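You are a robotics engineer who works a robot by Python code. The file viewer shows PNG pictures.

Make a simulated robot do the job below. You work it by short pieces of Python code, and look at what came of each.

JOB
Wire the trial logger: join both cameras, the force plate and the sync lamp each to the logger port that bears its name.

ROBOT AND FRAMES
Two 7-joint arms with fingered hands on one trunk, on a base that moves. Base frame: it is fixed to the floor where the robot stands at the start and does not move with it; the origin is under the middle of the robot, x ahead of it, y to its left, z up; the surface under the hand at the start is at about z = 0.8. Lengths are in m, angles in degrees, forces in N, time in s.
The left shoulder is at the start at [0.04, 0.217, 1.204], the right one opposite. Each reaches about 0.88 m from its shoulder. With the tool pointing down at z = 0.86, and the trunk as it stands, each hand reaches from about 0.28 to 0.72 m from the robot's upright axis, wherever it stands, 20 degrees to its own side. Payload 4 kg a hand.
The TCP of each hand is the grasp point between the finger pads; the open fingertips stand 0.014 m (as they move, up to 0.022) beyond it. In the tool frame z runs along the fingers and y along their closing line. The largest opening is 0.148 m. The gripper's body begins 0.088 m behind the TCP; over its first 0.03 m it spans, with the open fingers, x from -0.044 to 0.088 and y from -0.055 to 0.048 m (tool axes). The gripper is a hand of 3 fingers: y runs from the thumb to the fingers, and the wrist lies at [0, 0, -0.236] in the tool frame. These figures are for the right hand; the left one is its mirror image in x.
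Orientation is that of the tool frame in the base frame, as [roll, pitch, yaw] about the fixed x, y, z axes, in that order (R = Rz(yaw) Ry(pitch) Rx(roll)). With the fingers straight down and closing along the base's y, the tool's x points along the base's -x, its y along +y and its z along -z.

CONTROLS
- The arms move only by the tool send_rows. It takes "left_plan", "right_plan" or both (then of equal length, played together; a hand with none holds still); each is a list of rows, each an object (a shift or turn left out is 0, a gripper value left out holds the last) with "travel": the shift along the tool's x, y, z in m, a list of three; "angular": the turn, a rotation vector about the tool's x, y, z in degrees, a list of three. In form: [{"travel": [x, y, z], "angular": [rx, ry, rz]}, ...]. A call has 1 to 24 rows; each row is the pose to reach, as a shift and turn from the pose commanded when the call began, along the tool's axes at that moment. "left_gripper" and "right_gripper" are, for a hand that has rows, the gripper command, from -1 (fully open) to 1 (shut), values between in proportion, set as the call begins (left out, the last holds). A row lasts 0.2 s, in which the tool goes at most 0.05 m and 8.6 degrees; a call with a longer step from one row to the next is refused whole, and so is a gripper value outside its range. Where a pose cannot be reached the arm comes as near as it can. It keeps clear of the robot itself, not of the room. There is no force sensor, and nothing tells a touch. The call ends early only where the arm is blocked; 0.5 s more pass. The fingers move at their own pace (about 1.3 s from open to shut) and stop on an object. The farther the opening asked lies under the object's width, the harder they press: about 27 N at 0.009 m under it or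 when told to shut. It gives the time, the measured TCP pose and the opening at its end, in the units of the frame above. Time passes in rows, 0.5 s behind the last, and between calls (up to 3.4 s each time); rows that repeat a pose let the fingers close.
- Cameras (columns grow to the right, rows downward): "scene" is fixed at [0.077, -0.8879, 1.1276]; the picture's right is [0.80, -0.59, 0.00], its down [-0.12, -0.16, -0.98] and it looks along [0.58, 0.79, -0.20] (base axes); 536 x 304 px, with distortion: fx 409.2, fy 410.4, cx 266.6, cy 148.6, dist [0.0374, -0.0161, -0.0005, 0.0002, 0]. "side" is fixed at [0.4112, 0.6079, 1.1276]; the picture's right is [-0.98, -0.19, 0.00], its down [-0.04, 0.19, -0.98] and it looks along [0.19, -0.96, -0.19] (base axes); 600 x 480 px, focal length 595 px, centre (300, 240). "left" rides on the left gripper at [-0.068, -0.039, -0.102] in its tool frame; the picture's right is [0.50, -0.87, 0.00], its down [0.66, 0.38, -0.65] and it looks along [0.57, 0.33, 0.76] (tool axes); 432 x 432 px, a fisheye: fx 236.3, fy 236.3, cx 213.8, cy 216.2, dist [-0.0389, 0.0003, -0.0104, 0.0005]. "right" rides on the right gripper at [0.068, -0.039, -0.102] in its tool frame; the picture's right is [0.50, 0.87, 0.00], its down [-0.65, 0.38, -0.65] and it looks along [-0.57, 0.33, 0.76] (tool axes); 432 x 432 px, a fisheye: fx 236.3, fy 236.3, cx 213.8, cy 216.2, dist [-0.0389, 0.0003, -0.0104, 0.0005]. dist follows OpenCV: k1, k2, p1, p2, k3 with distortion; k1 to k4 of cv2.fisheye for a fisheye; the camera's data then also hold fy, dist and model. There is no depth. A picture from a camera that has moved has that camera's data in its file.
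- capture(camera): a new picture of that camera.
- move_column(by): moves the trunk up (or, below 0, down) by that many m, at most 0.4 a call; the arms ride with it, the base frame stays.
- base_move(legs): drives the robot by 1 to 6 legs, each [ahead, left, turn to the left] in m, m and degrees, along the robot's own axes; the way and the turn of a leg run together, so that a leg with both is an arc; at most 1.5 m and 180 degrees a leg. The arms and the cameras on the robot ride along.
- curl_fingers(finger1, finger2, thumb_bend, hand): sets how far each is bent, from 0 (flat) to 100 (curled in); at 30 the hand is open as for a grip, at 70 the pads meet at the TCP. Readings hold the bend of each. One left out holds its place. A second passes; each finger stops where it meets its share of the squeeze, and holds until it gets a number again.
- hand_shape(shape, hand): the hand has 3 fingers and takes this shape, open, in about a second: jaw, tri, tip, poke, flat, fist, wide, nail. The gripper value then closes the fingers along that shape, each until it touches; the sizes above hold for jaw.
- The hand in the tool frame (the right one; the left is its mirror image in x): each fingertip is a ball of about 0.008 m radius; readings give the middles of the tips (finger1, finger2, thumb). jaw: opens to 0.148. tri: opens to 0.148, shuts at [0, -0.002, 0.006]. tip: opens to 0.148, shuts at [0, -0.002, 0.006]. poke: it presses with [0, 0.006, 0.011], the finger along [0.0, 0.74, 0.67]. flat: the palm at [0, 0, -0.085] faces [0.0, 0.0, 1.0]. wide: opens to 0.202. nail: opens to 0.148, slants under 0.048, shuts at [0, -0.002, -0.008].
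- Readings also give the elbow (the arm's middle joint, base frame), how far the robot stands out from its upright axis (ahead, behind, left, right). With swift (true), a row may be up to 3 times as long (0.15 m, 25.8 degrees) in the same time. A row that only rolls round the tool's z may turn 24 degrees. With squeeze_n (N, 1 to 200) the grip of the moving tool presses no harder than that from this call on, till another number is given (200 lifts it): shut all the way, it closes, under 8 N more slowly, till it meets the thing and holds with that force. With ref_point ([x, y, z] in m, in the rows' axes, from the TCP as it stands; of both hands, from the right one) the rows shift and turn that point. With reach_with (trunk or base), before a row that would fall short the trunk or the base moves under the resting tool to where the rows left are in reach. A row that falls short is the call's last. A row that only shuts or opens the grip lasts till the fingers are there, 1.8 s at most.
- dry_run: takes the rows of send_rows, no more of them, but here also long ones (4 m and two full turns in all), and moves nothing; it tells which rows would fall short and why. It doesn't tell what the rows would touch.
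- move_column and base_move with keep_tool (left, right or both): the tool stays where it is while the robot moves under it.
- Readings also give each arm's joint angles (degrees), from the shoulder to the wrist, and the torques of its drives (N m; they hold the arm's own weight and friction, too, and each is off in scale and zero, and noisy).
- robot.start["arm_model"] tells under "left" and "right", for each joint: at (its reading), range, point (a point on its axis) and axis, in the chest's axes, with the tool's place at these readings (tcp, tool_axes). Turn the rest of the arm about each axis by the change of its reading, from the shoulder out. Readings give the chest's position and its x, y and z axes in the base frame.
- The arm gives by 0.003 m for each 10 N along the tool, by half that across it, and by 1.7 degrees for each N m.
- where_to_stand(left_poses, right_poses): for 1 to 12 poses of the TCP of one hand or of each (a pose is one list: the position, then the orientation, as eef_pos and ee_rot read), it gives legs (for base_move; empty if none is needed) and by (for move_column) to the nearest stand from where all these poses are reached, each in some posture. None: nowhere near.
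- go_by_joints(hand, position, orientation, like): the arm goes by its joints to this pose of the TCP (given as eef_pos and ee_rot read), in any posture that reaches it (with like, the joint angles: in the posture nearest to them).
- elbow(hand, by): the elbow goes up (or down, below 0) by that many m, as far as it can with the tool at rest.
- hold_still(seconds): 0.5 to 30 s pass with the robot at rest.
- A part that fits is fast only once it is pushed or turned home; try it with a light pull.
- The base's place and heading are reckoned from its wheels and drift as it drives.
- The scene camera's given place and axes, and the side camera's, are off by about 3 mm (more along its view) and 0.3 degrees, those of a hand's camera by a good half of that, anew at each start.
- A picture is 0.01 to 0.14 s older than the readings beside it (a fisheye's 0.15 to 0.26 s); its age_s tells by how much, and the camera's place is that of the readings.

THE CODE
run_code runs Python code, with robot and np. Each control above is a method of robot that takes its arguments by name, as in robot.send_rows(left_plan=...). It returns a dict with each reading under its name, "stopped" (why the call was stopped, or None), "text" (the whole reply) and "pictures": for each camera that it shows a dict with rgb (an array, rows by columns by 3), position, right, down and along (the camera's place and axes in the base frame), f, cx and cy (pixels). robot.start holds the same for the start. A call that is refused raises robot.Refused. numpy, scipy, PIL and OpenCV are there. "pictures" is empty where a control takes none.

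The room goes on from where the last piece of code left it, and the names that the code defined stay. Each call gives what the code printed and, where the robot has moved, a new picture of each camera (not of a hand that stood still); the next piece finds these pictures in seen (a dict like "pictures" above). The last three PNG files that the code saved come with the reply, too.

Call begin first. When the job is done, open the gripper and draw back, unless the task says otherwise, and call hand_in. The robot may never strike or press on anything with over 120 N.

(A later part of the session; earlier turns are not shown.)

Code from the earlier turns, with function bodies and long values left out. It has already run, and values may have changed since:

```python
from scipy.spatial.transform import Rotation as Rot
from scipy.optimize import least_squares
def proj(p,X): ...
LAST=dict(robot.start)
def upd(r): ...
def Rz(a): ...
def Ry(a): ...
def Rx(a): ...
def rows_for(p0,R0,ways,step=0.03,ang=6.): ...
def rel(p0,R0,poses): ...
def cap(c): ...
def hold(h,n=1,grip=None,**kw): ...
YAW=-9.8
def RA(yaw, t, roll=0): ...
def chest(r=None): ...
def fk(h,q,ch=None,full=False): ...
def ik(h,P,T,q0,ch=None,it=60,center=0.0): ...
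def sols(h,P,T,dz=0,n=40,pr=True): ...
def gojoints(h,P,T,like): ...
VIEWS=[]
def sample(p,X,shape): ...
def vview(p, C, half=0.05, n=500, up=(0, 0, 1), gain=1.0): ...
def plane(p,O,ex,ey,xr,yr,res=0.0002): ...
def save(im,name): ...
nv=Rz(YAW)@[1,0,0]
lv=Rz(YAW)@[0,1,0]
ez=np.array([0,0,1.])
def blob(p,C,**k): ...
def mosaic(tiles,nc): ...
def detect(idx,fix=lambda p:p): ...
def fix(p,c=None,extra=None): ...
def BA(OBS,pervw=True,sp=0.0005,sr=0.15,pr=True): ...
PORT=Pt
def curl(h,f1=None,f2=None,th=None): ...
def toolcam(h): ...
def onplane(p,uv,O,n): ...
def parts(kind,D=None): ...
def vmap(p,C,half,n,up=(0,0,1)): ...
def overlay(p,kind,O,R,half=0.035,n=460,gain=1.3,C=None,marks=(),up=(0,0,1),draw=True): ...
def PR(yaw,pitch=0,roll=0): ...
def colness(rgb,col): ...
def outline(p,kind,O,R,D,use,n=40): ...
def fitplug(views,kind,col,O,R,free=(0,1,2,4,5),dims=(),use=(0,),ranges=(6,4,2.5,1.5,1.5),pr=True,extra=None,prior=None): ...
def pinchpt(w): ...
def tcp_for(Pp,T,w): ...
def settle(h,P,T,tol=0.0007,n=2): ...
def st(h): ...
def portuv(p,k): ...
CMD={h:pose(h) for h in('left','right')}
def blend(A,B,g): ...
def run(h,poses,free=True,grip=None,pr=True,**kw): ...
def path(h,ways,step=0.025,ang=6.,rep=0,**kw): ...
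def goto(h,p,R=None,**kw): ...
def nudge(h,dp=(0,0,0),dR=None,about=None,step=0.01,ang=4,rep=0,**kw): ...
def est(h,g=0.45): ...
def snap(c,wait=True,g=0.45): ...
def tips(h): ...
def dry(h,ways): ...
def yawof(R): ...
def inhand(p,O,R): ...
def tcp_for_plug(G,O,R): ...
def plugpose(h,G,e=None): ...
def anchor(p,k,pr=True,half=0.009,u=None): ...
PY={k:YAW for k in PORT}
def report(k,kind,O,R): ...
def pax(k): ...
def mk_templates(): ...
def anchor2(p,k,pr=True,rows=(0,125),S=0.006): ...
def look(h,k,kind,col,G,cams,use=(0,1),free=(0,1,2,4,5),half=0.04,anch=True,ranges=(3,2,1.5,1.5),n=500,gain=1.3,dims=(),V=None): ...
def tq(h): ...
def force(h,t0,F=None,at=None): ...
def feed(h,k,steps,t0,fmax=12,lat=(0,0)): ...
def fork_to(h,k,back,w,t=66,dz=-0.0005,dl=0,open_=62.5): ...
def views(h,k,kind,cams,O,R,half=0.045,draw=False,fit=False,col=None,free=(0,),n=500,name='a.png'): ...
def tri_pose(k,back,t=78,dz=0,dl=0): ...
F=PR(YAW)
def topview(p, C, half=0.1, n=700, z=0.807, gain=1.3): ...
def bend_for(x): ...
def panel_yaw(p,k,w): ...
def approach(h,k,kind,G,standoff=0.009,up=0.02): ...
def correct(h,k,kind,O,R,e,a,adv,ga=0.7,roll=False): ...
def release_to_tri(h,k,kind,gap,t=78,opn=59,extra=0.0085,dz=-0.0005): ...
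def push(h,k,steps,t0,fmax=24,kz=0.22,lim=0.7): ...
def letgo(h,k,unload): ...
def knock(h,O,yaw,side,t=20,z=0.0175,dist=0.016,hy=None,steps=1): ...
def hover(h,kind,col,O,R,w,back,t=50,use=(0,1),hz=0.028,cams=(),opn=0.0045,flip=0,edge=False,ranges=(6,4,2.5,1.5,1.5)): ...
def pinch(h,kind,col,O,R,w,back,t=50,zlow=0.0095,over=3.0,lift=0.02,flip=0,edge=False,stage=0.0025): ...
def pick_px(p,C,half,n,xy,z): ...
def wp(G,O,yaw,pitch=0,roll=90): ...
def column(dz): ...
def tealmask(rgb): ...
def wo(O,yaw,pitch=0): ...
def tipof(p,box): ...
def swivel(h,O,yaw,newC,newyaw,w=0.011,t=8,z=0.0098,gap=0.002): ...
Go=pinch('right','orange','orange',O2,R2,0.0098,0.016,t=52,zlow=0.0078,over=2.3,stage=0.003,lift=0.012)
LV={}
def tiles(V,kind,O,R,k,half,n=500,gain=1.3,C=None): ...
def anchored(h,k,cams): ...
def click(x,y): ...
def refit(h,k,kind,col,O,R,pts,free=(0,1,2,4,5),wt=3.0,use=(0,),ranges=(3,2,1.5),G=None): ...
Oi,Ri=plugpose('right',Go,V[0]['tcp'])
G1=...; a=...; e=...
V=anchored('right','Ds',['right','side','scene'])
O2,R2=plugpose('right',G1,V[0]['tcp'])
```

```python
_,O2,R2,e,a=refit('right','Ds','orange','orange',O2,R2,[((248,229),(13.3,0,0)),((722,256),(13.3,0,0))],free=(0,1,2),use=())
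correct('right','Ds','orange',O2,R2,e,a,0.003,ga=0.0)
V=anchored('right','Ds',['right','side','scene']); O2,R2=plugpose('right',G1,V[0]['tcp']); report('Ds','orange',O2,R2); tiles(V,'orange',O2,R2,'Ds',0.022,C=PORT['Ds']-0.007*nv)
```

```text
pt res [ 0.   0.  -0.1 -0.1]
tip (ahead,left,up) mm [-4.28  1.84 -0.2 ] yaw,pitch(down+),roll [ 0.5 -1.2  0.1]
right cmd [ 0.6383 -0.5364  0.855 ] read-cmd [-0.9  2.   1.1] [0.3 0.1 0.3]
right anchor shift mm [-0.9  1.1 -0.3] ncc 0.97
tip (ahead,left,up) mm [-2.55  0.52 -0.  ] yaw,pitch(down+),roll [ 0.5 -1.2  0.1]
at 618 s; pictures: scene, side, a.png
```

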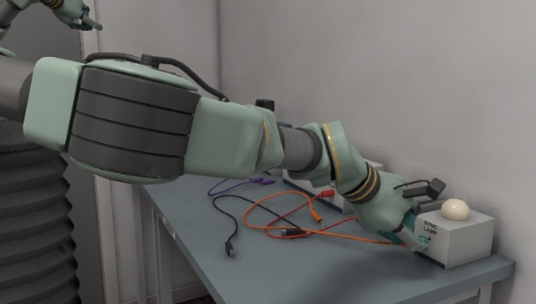

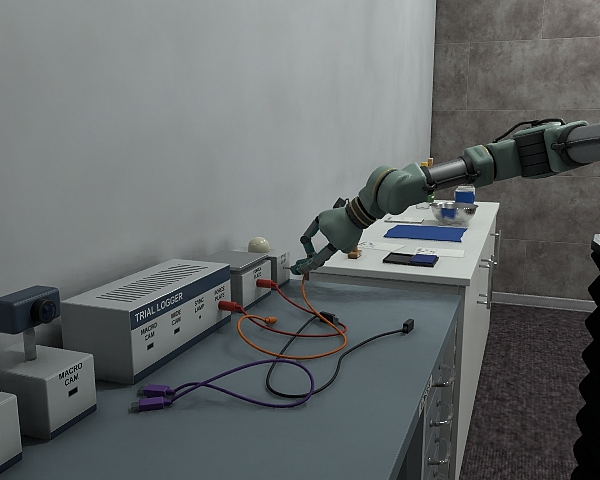

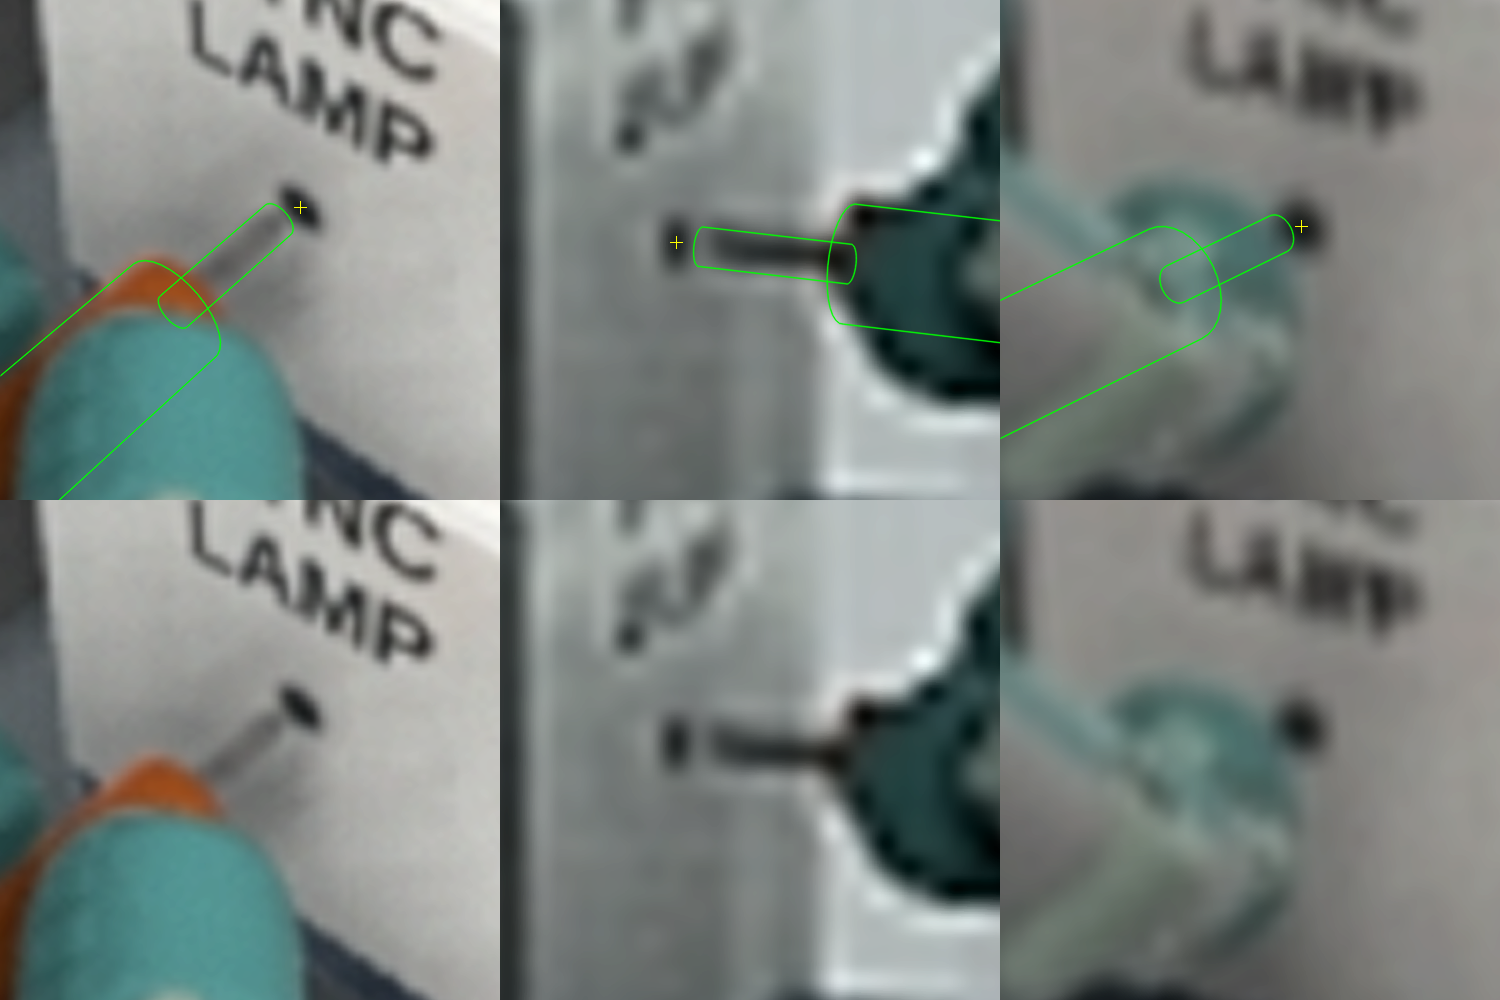

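```python
t0=tq('right')
feed('right','Ds',[2,2,1.5],t0,fmax=5,lat=(-0.15,0))
V=anchored('right','Ds',['right','side','scene']); O2,R2=plugpose('right',G1,V[0]['tcp']); report('Ds','orange',O2,R2); tiles(V,'orange',O2,R2,'Ds',0.022,C=PORT['Ds']-0.007*nv)
```

```text
fed 2 F [-2.7 -0.1  1. ] read-cmd [-1.2  0.6 -0.4] [70.0, 64.0, 100.0]
fed 4 F [-3.8 -0.3  1.6] read-cmd [-1.9  0.3 -0.6] [70.0, 64.0, 100.0]
fed 5.5 F [-8.4 -0.7  4.1] read-cmd [ 1.2 -0.6  1.4] [70.0, 64.0, 100.0]
right anchor shift mm [ 0.2 -1.4 -0.6] ncc 0.96
tip (ahead,left,up) mm [ 4.92 -2.41 -0.79] yaw,pitch(down+),roll [ 0.5 -1.2  0.1]
at 620 s; pictures: scene, right, side, a.png
```

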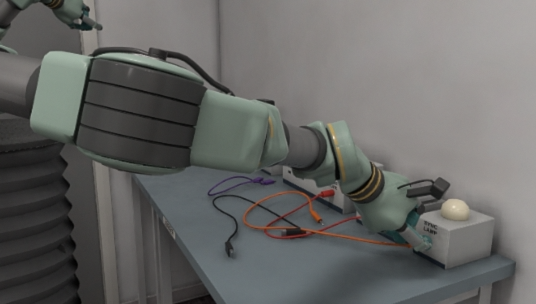

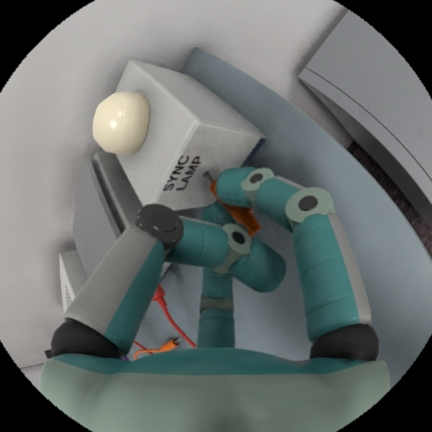

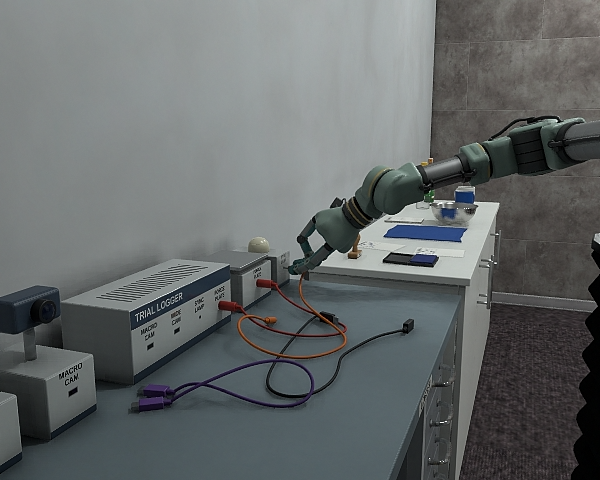

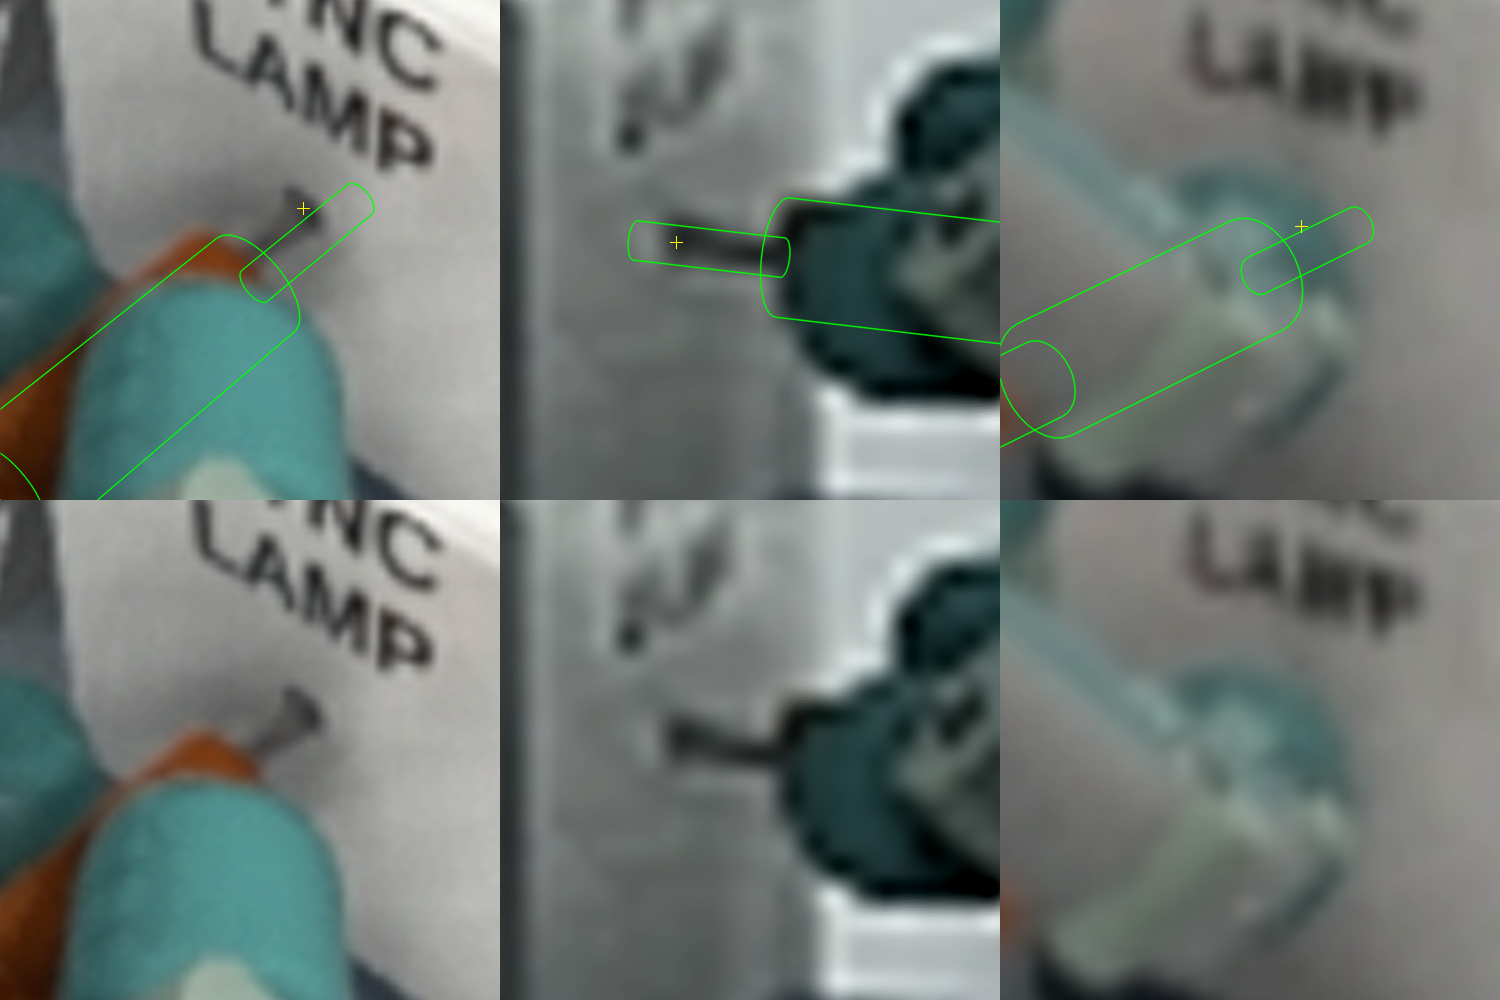

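```python
def lookG(h,k,kind,G,cams=None,half=0.022,back=0.007):
    V=anchored(h,k,cams or [h,'side','scene']); O,R=plugpose(h,G,V[0]['tcp']); e,a=report(k,kind,O,R); tiles(V,kind,O,R,k,half,C=PORT[k]-back*nv); return O,R,e,a
feed('right','Ds',[1.5],t0,fmax=15,lat=(1.0,0.3))
feed('right','Ds',[2,2],t0,fmax=12)
O2,R2,e,a=lookG('right','Ds','orange',G1); print(LAST['right_fingertips'])
```

```text
fed 1.5 F [-7.6 -0.7  2.4] read-cmd [-1.2 -0.2  1.5] [70.0, 64.0, 100.0]
fed 2 F [-6.5  0.3  2.9] read-cmd [-1.8 -0.1  0.8] [69.0, 65.0, 100.0]
fed 4 F [-4.5  0.4  1.6] read-cmd [-0.2  1.   0.8] [68.0, 69.0, 100.0]
right anchor shift mm [0.1 0.1 0.1] ncc 0.94
tip (ahead,left,up) mm [9.93 0.04 0.76] yaw,pitch(down+),roll [ 0.5 -1.2  0.1]
[[0.012, 0.0059, 0.006], [-0.0077, 0.0034, 0.0053], [-0.0003, 0.0272, -0.0422]]
at 623 s; pictures: scene, right, side, a.png
```

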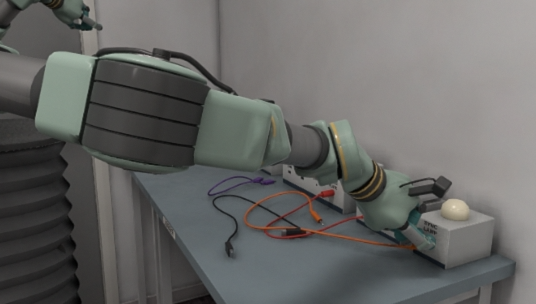

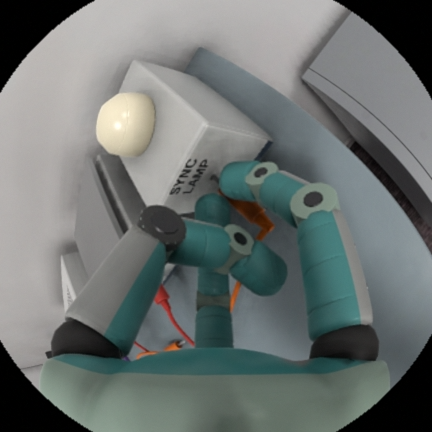

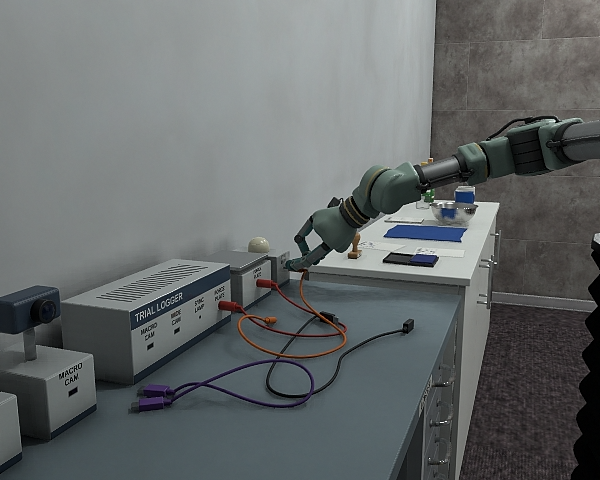

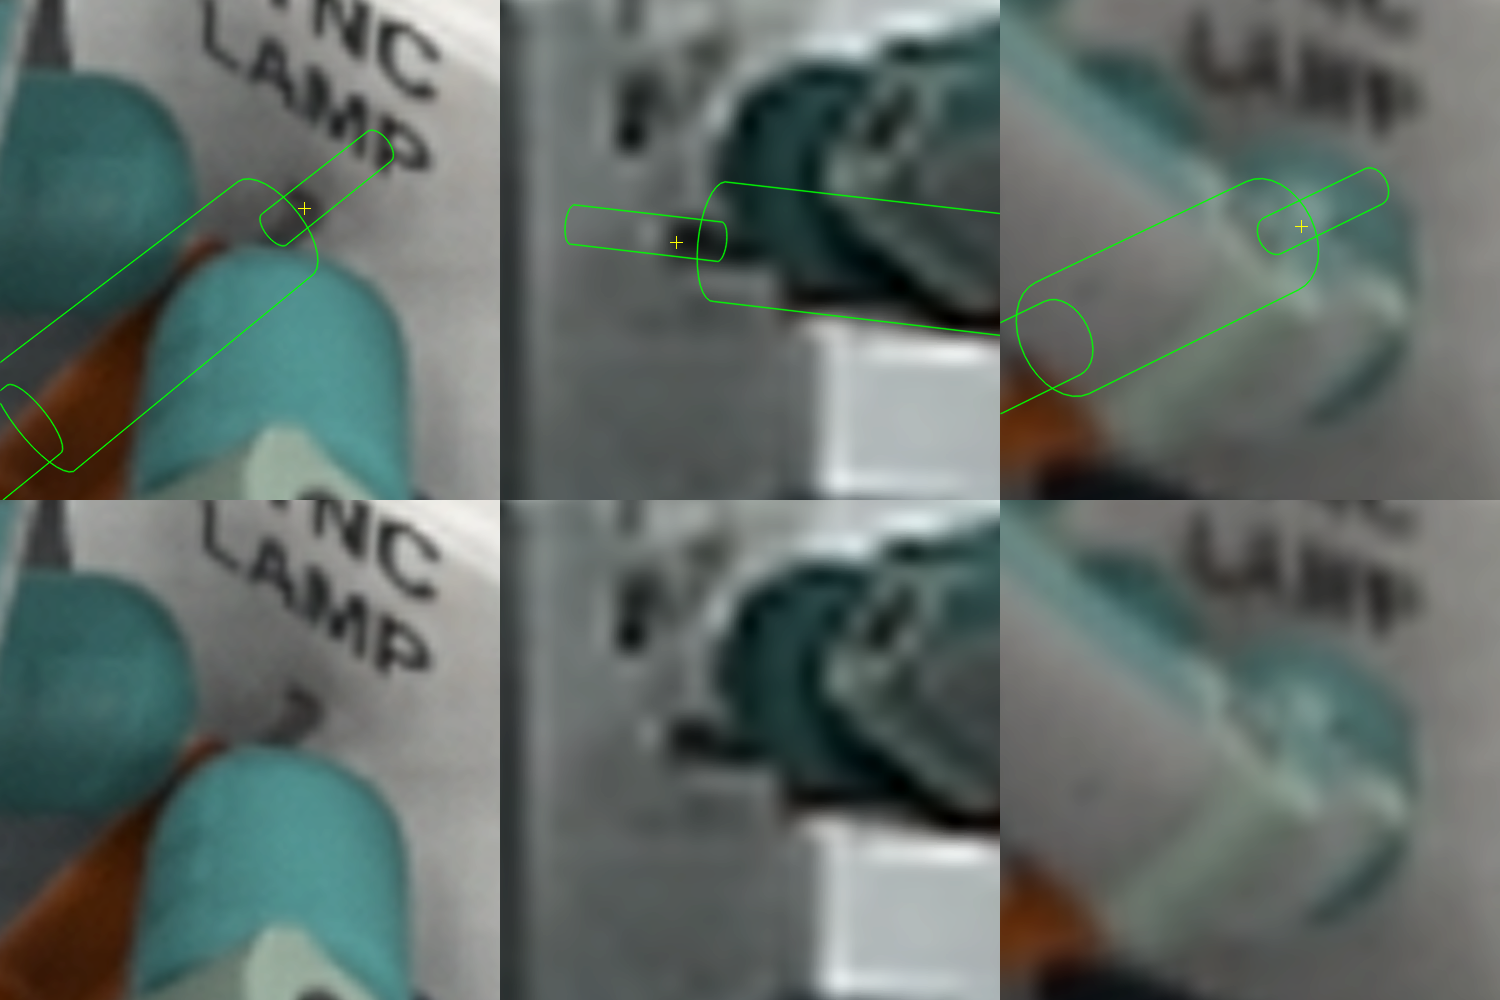

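```python
nudge('right',ez*0.005-nv*0.002,free=False,step=0.002)
curl('right',60,60); nudge('right',ez*0.022-nv*0.015,step=0.005)
V=anchored('right','Ds',['right','side','scene']); O2,R2,_=fitplug(V,'orange','orange',PORT['Ds']-0.011*nv,PR(YAW,-3)); report('Ds','orange',O2,R2); tiles(V,'orange',O2,R2,'Ds',0.04,C=PORT['Ds']-0.025*nv)
```

```text
right cmd [ 0.6473 -0.5374  0.8603] read-cmd [-0.3  1.1  0.5] [0.2 0.1 0.2]
bend [60.0, 60.0, 100.0] tips [[0.0228, 0.0131, 0.0061], [-0.0225, 0.013, 0.0058], [-0.0001, 0.028, -0.0411]] w 0.0392
right cmd [ 0.6323 -0.5348  0.8824] read-cmd [-1.  -0.1  0.8] [0.2 0.1 0.3]
right anchor shift mm [-0.6  0.3 -0.4] ncc 0.95
O [ 0.6557 -0.5362  0.838 ] ypr [-4.5 -3.8 -0.3] {} n [54, 26, 15] med 0.30 sd [0.3  0.33 0.7  2.53 1.23]
tip (ahead,left,up) mm [ 3.26  1.01 -0.76] yaw,pitch(down+),roll [ 5.3 -3.8 -0.3]
at 628 s; pictures: scene, right, side, a.png
```

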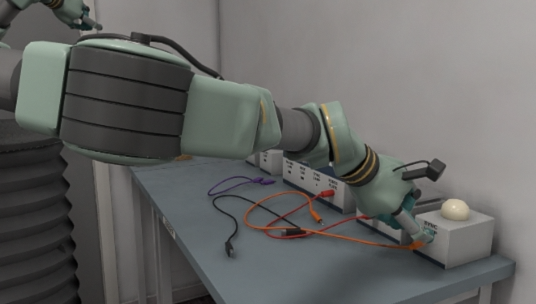

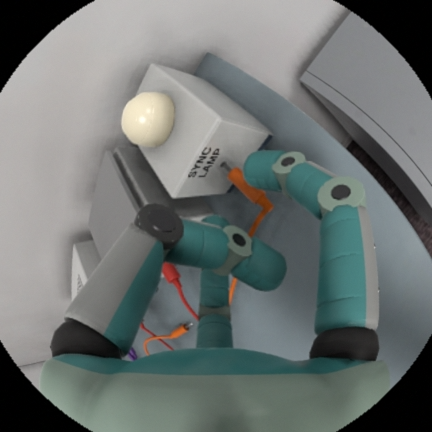

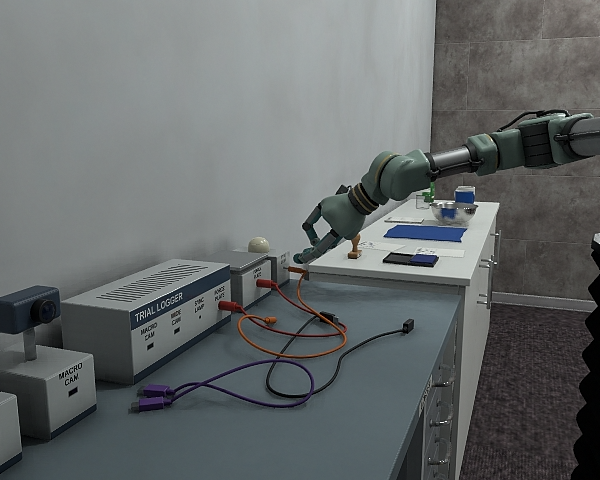

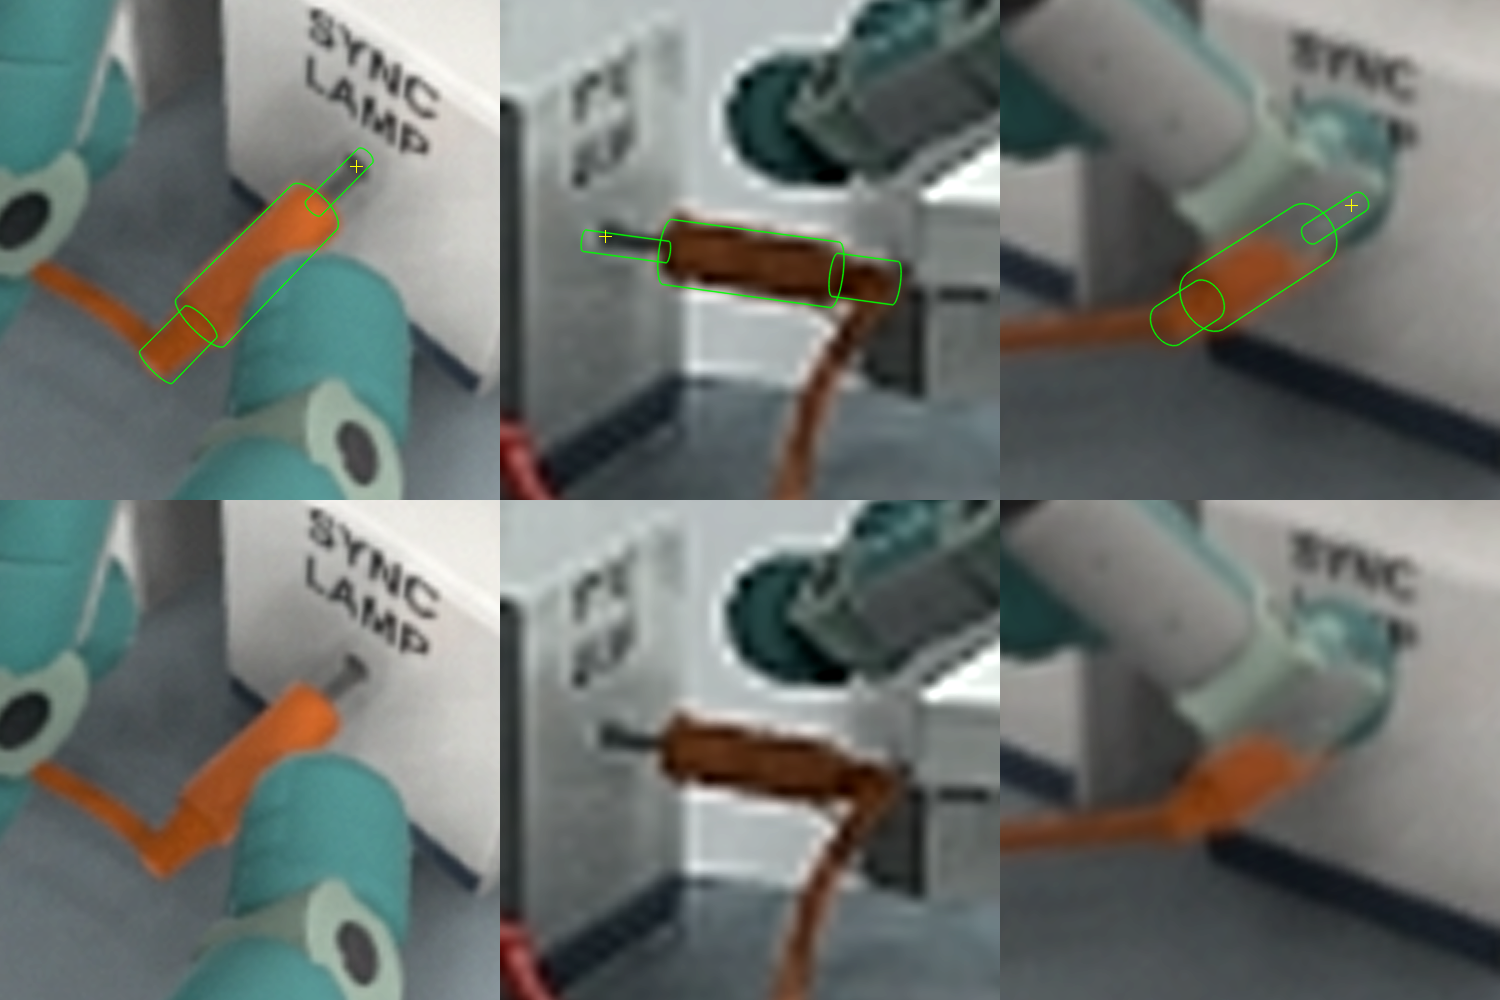

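```python
nudge('right',-nv*0.01+ez*0.01); column(0.07); curl('right',60,60,58); upd(robot.hold_still(seconds=0.5))
P,T=tri_pose('Ds',0.0107+0.021,76,dz=-0.001)
W=[(P+ez*0.035-nv*0.008,T),(P+ez*0.012,T)]
dry('right',W+[(P,T)])
path('right',W,step=0.01,ang=4,grip=0.62,squeeze_n=200); print(LAST['right_joint angles'],LAST['right_elbow'])
V=anchored('right','Ds',['right','side','scene']); tiles(V,'orange',O2,R2,'Ds',0.04,C=PORT['Ds']-0.025*nv)
```

```text
right cmd [ 0.6224 -0.5332  0.8921] read-cmd [-0.6 -0.6 -1.7] [0.2 0.1 0.1]
left [0.4506 0.5572 1.3098] [0.4512 0.5549 1.3109]
right [ 0.6221 -0.5341  0.9607] [ 0.6218 -0.535   0.9604]
bend [60.0, 60.0, 69.0] tips [[0.0228, 0.0131, 0.0061], [-0.0225, 0.013, 0.0058], [0.0004, -0.0015, -0.0066]] w 0.0153
every row is in reach
right cmd [ 0.6296 -0.5317  0.852 ] read-cmd [ 1.  -1.  -0.3] [ 0.   0.1 -0.3]
[33.3, 62.4, -60.5, 79.4, -35.0, -30.7, -51.0] [0.1575, -0.5266, 1.0423]
right anchor shift mm [ 0.6 -0.5  1.1] ncc 0.82
at 636 s; pictures: scene, right, left, side, a.png
```

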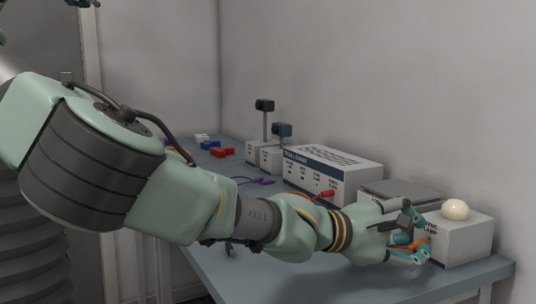

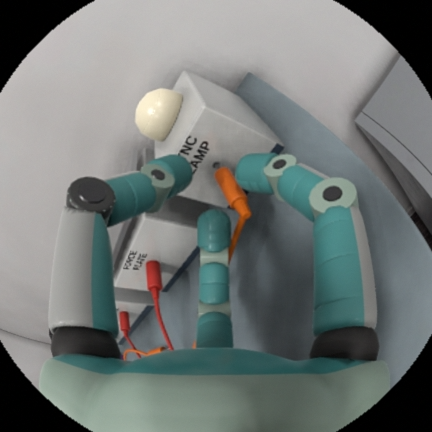

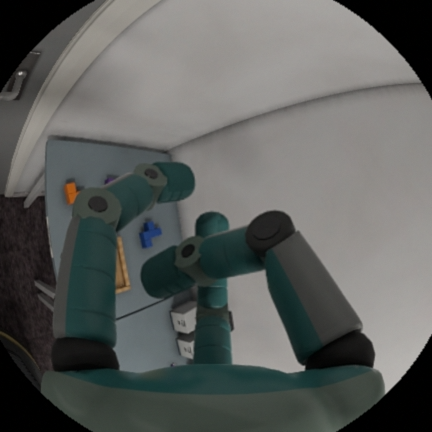

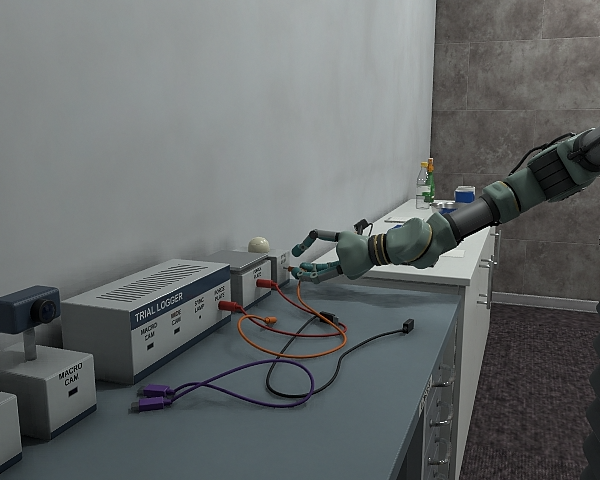

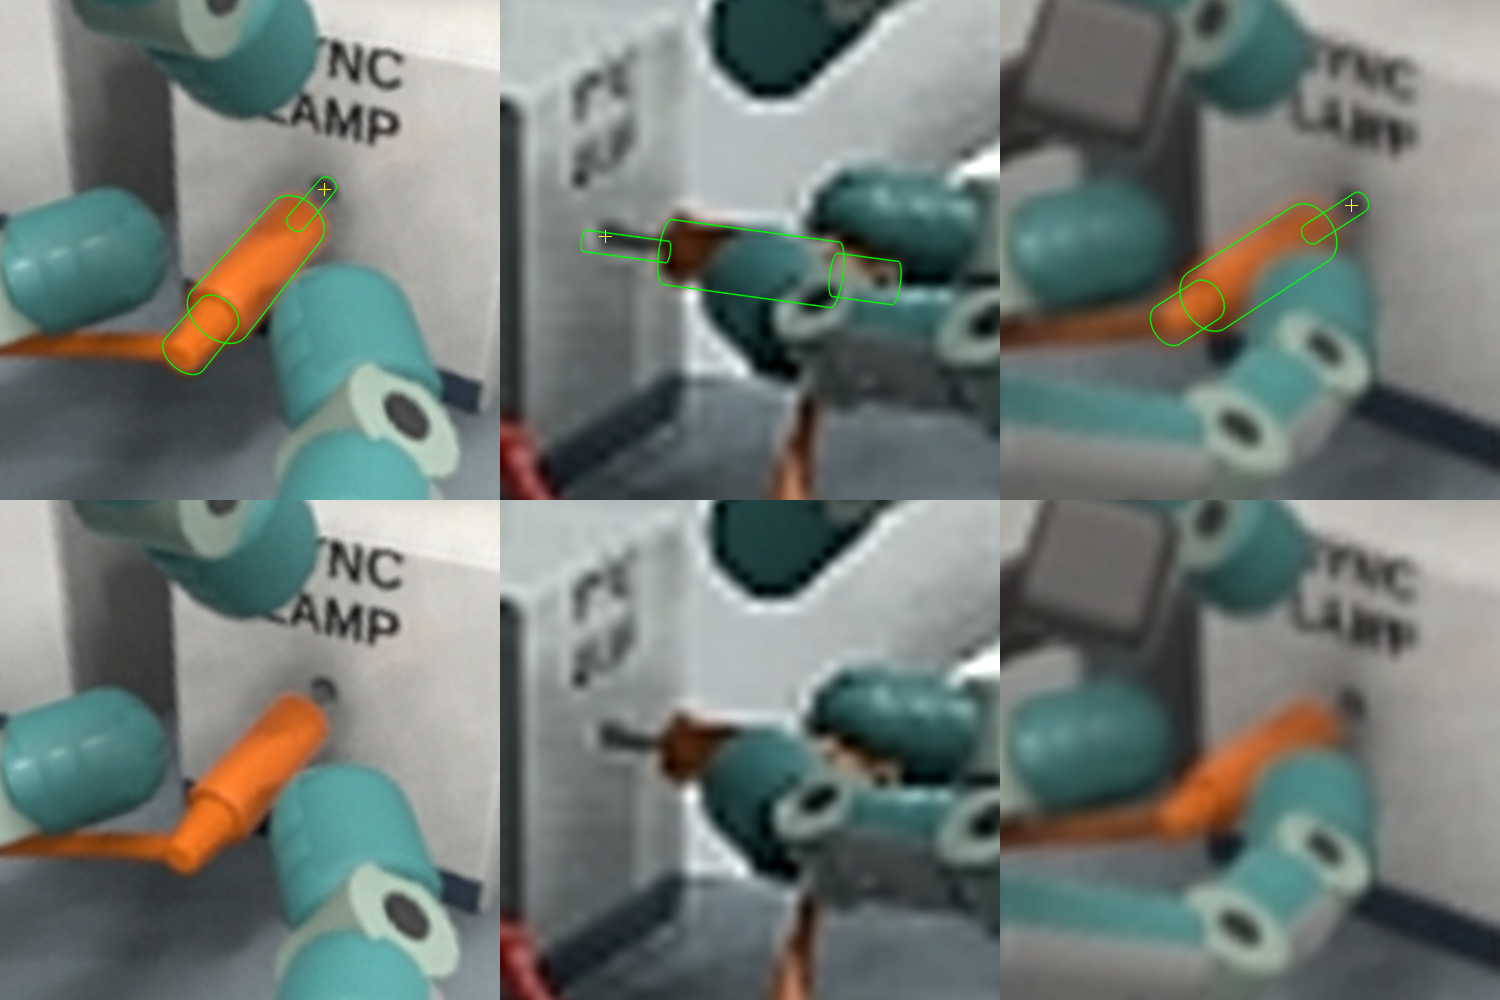

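```python
goto('right',P,T,step=0.004)
def centre_err(h,k):
    V=anchored(h,k,[h]); Pt,Tt=V[0]['tcp']; e=PR(PY[k]).T@(Pt+Tt@np.array([0,0,0.006])-PORT[k]); print('tripod centre',np.round(e*1000,1)); return e
ec=centre_err('right','Ds')
nudge('right',F@np.array([0,-ec[1]-0.0005,-ec[2]-0.0005]),free=False); t0=tq('right')
r=hold('right',3,grip=1.0); print(r['right_grip_width'],r['right_bend'],r['right_fingertips'],force('right',t0,F))
V=anchored('right','Ds',['right','side','scene']); tiles(V,'orange',PORT['Ds']-0.0107*nv,F,'Ds',0.035,C=PORT['Ds']-0.02*nv)
```

```text
right cmd [ 0.6289 -0.5315  0.84  ] read-cmd [-1.4 -0.3 -0.4] [ 0.   0.1 -0.3]
right anchor shift mm [-0.4  0.7 -0.5] ncc 0.76
tripod centre [-32.9   0.5  -1.7]
right cmd [ 0.6287 -0.5324  0.8412] read-cmd [ 1.2  0.3 -0.2] [ 0.1  0.1 -0.2]
0.0 [69.0, 69.0, 70.0] [[0.0093, 0.0042, 0.0058], [-0.0086, 0.004, 0.007], [0.0005, -0.0045, 0.0053]] [ 0.2693 -0.1558 -0.0155]
right anchor shift mm [-0.3  0.1 -0.9] ncc 0.98
at 641 s; pictures: scene, right, side, a.png
```

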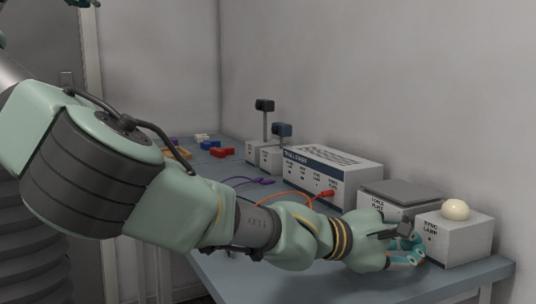

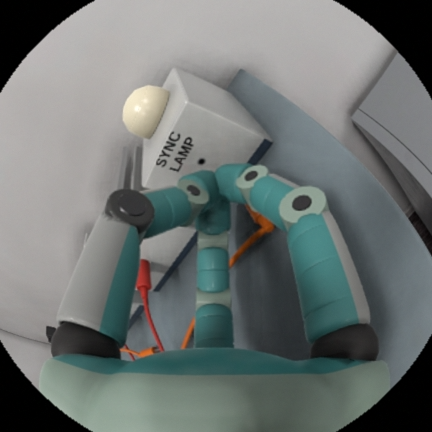

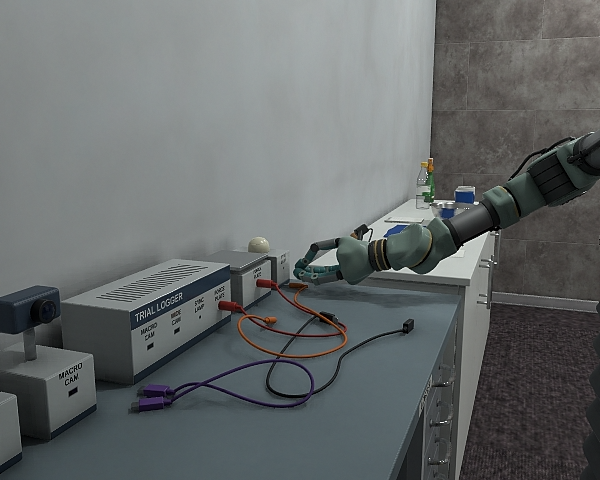

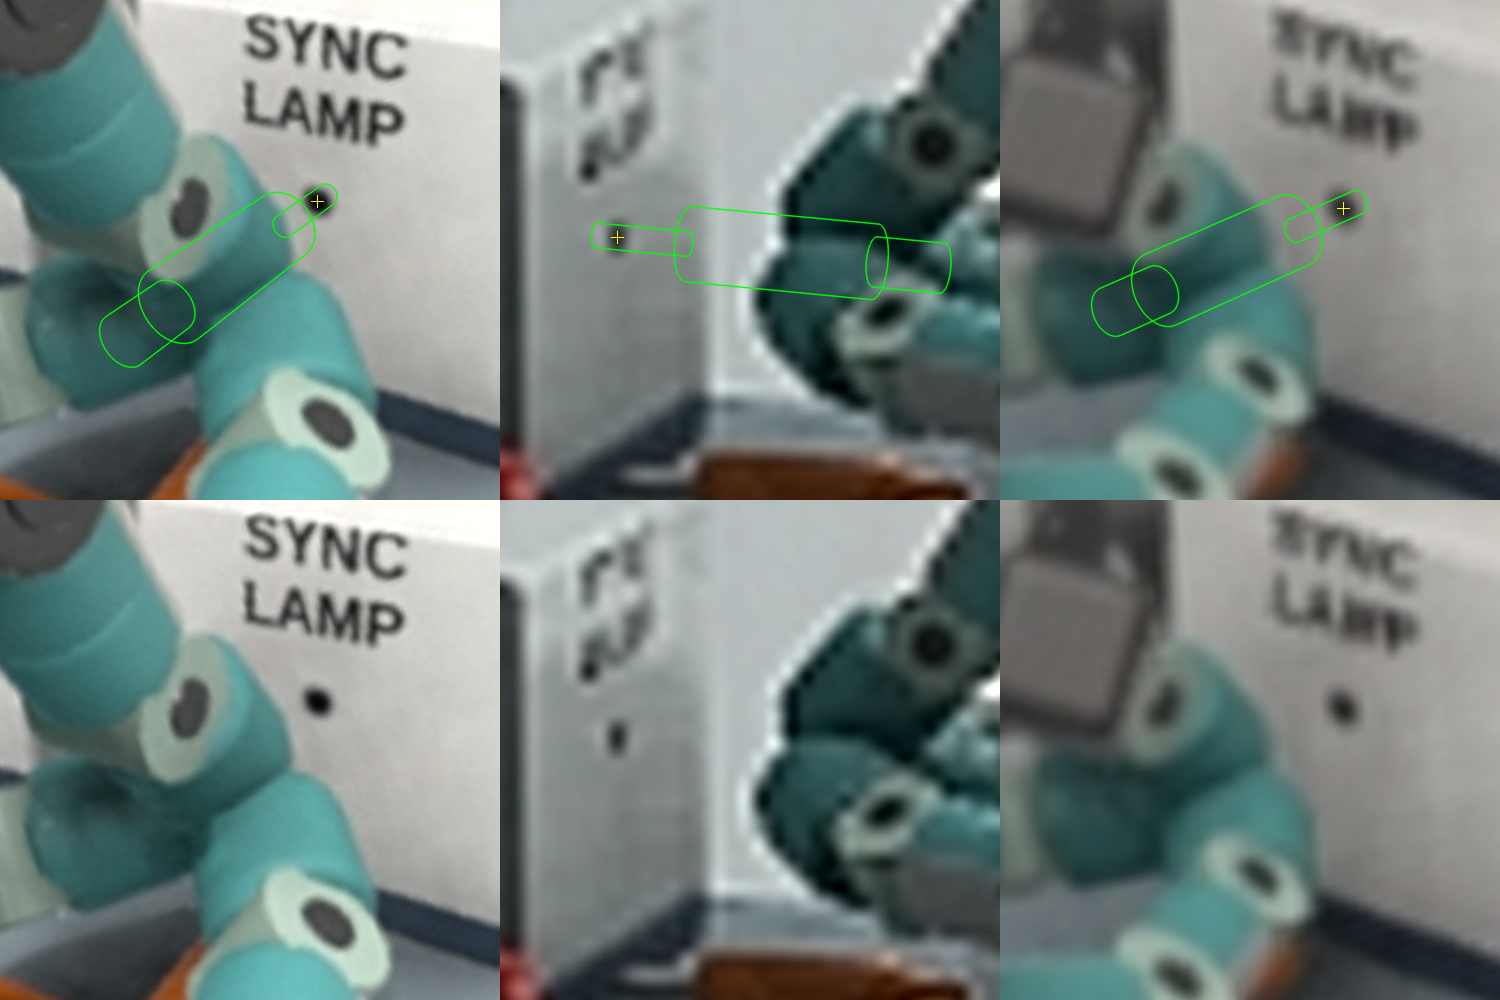

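```python
prev=[fix(v) for v in VIEWS[-4:-3]]
hold('right',1,grip=0.6)
path('right',[(CMD['right'][0]+ez*0.03-nv*0.01,CMD['right'][1]),(CMD['right'][0]+ez*0.03-nv*0.01,RA(YAW,50))],step=0.01)
curl('right',61,61,100); p=snap('right'); s=snap('side')
save(np.hstack([vview(prev[0],PORT['Ds']-0.025*nv-ez*0.015,0.05,600,gain=1.3)[0],topview(p,[0.62,-0.52],0.07,600,z=0.805)]),'a.png')
```

```text
right cmd [ 0.619  -0.5306  0.8714] read-cmd [0.9 0.6 0.7] [ 0.1 -0.1 -0.2]
bend [61.0, 61.0, 100.0] tips [[0.0205, 0.0118, 0.0067], [-0.0207, 0.0115, 0.0058], [-0.0002, 0.0282, -0.0387]] w 0.0358
at 647 s; pictures: scene, right, side, a.png
```

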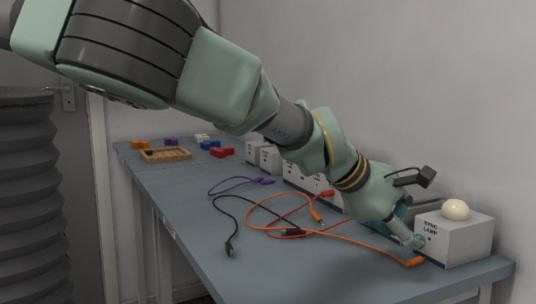

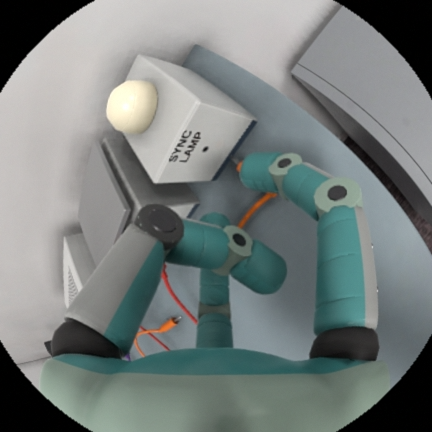

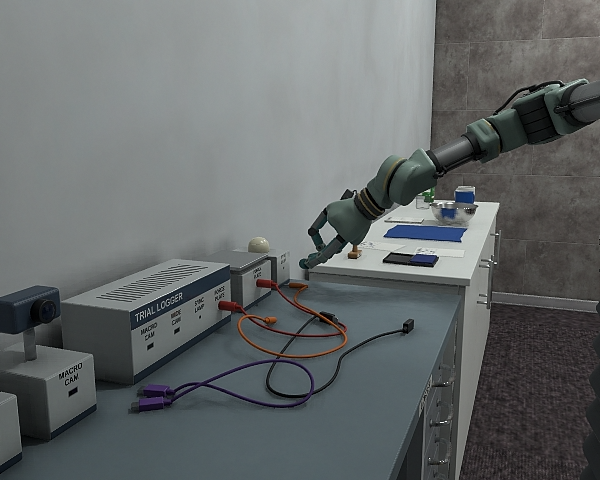

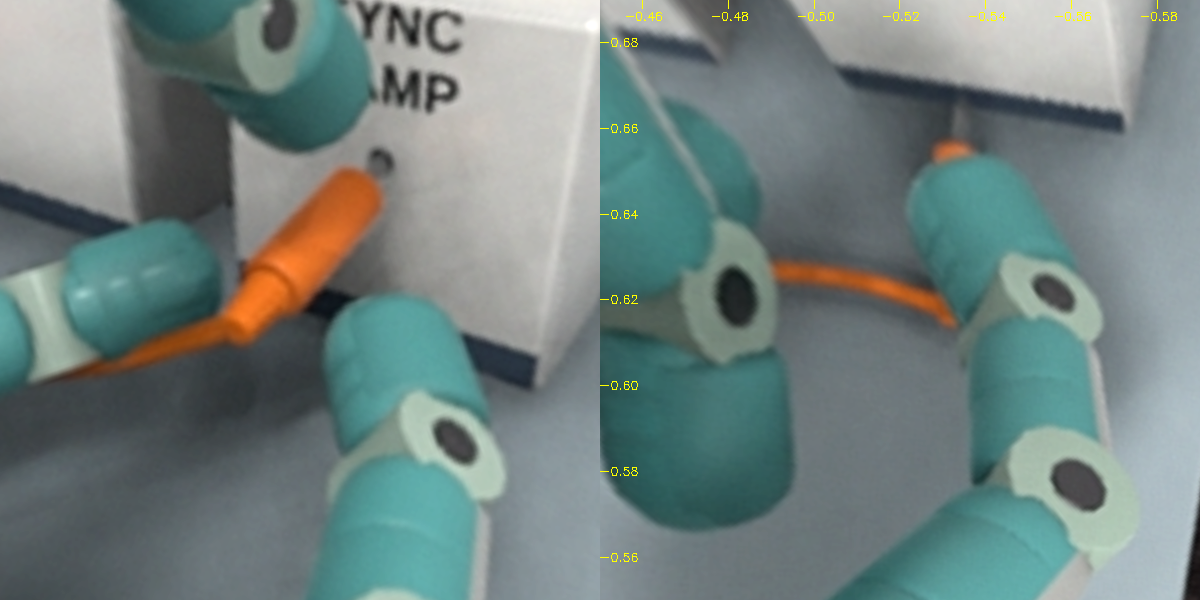

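```python
nudge('right',lv*0.025+nv*0.012,step=0.01); p=snap('right')
O2,R2,_=fitplug([p],'orange','orange',[0.654,-0.532,0.8053],PR(0),free=(0,1,5))
hold('right',1,squeeze_n=20)
O2,R2=hover('right','orange','orange',O2,R2,0.0105,0.013,t=43,use=(0,),opn=0.004)
```

```text
right cmd [ 0.635  -0.5079  0.8715] read-cmd [-0.6  0.3  1. ] [-0.2  0.1  0. ]
O [ 0.6534 -0.5327  0.8053] ypr [2.1 0.  0. ] {} n [24] med 0.05 sd [0.21 0.21 1.64]
right cmd [ 0.6424 -0.5332  0.8531] read-cmd [ 0.8 -0.9  0.4] [-0.1 -0.2  0.2]
bend [63.0, 63.0, 100.0] tips [[0.0179, 0.0108, 0.0063], [-0.0174, 0.0091, 0.0062], [-0.0003, 0.0286, -0.0378]] w 0.0359
right cmd [ 0.6424 -0.5331  0.8378] read-cmd [ 0.3 -0.4 -1.1] [ 0.  -0.2  0.1]
[77.1, 61.7, -107.7, 65.9, 98.3, -20.4, -170.7]
O [ 0.6534 -0.5293  0.8053] ypr [1.9 0.  0. ] {} n [47] med 0.45 sd [0.23 0.26 0.81]
at 652 s; pictures: scene, right, side, b.png
```

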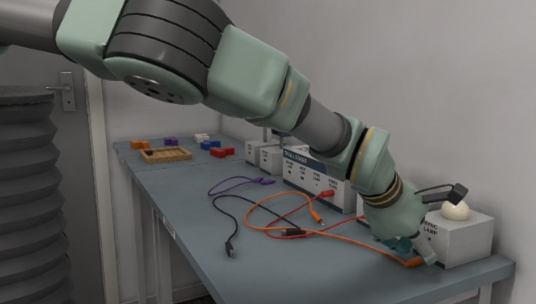

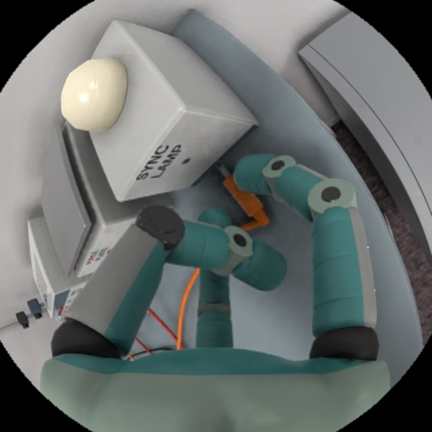

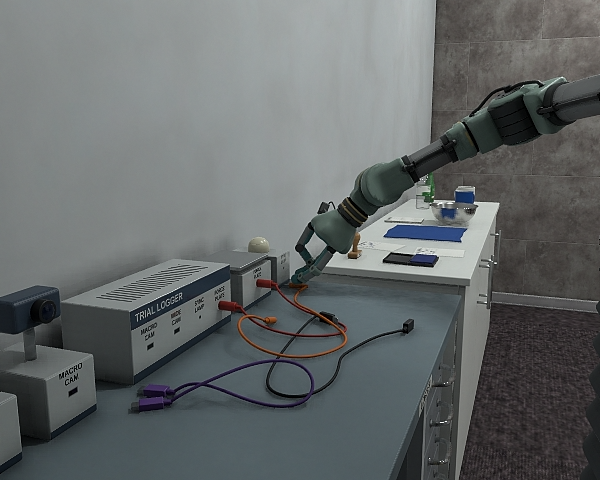

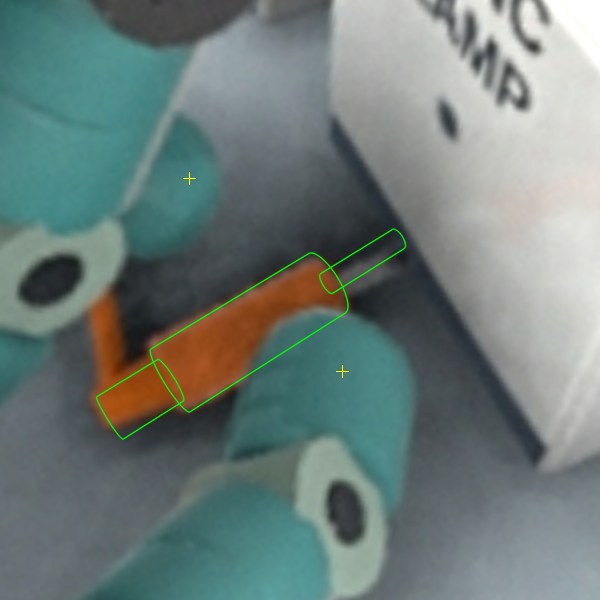

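```python
p=fix(VIEWS[-1]); Cc=O2-R2[:,0]*0.005
a_=pick_px(p,Cc,0.045,600,(398,264),0.8053); b_=pick_px(p,Cc,0.045,600,(108,405),0.8053); d=a_-b_; print(np.linalg.norm(d))
R2=PR(np.degrees(np.arctan2(d[1],d[0]))); O2=a_-R2[:,0]*0.0135; print(O2,yawof(R2))
goto('right',CMD['right'][0],RA(yawof(R2),43)); print(LAST['right_joint angles'])
Go=pinch('right','orange','orange',O2,R2,0.0098,0.013,t=43,zlow=0.0080,over=2.2,stage=0.003,lift=0.010)
```

```text
0.04846967063571587
[ 0.6511 -0.5316  0.8053] -4.607729032147825
right cmd [ 0.6422 -0.5332  0.8379] read-cmd [-1.3 -0.3  0.7] [-0.2 -0.1 -0.1]
[82.0, 60.6, -116.1, 69.7, 73.8, -20.0, -137.5]
F [ 3.  -0.6 -2.1]
bend [66.0, 66.0, 100.0] tips [[0.0128, 0.0086, 0.006], [-0.0134, 0.0079, 0.0056], [-0.0003, 0.0286, -0.0378]] w 0.0352
right cmd [ 0.6398 -0.5307  0.8178] read-cmd [0.7 1.  0.1] [-0.2 -0.1 -0.1]
F [ 0.8 -0.1  0.5]
bend [66.0, 68.0, 100.0] tips [[0.0115, 0.0075, 0.0049], [-0.0093, 0.008, 0.0055], [-0.0003, 0.0286, -0.0378]] w 0.0351
right cmd [ 0.6398 -0.5307  0.8278] read-cmd [ 1.9  0.2 -0.2] [-0.2 -0.1 -0.1]
[66.0, 68.0, 100.0] [[0.0123, 0.0077, 0.0062], [-0.0114, 0.0072, 0.0059]]
O [ 0.6514 -0.5256  0.8153] ypr [11.2  0.   0. ] {} n [9] med 0.13 sd [0.5  3.25 7.25]
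at 662 s; pictures: scene, right, side, a.png
```

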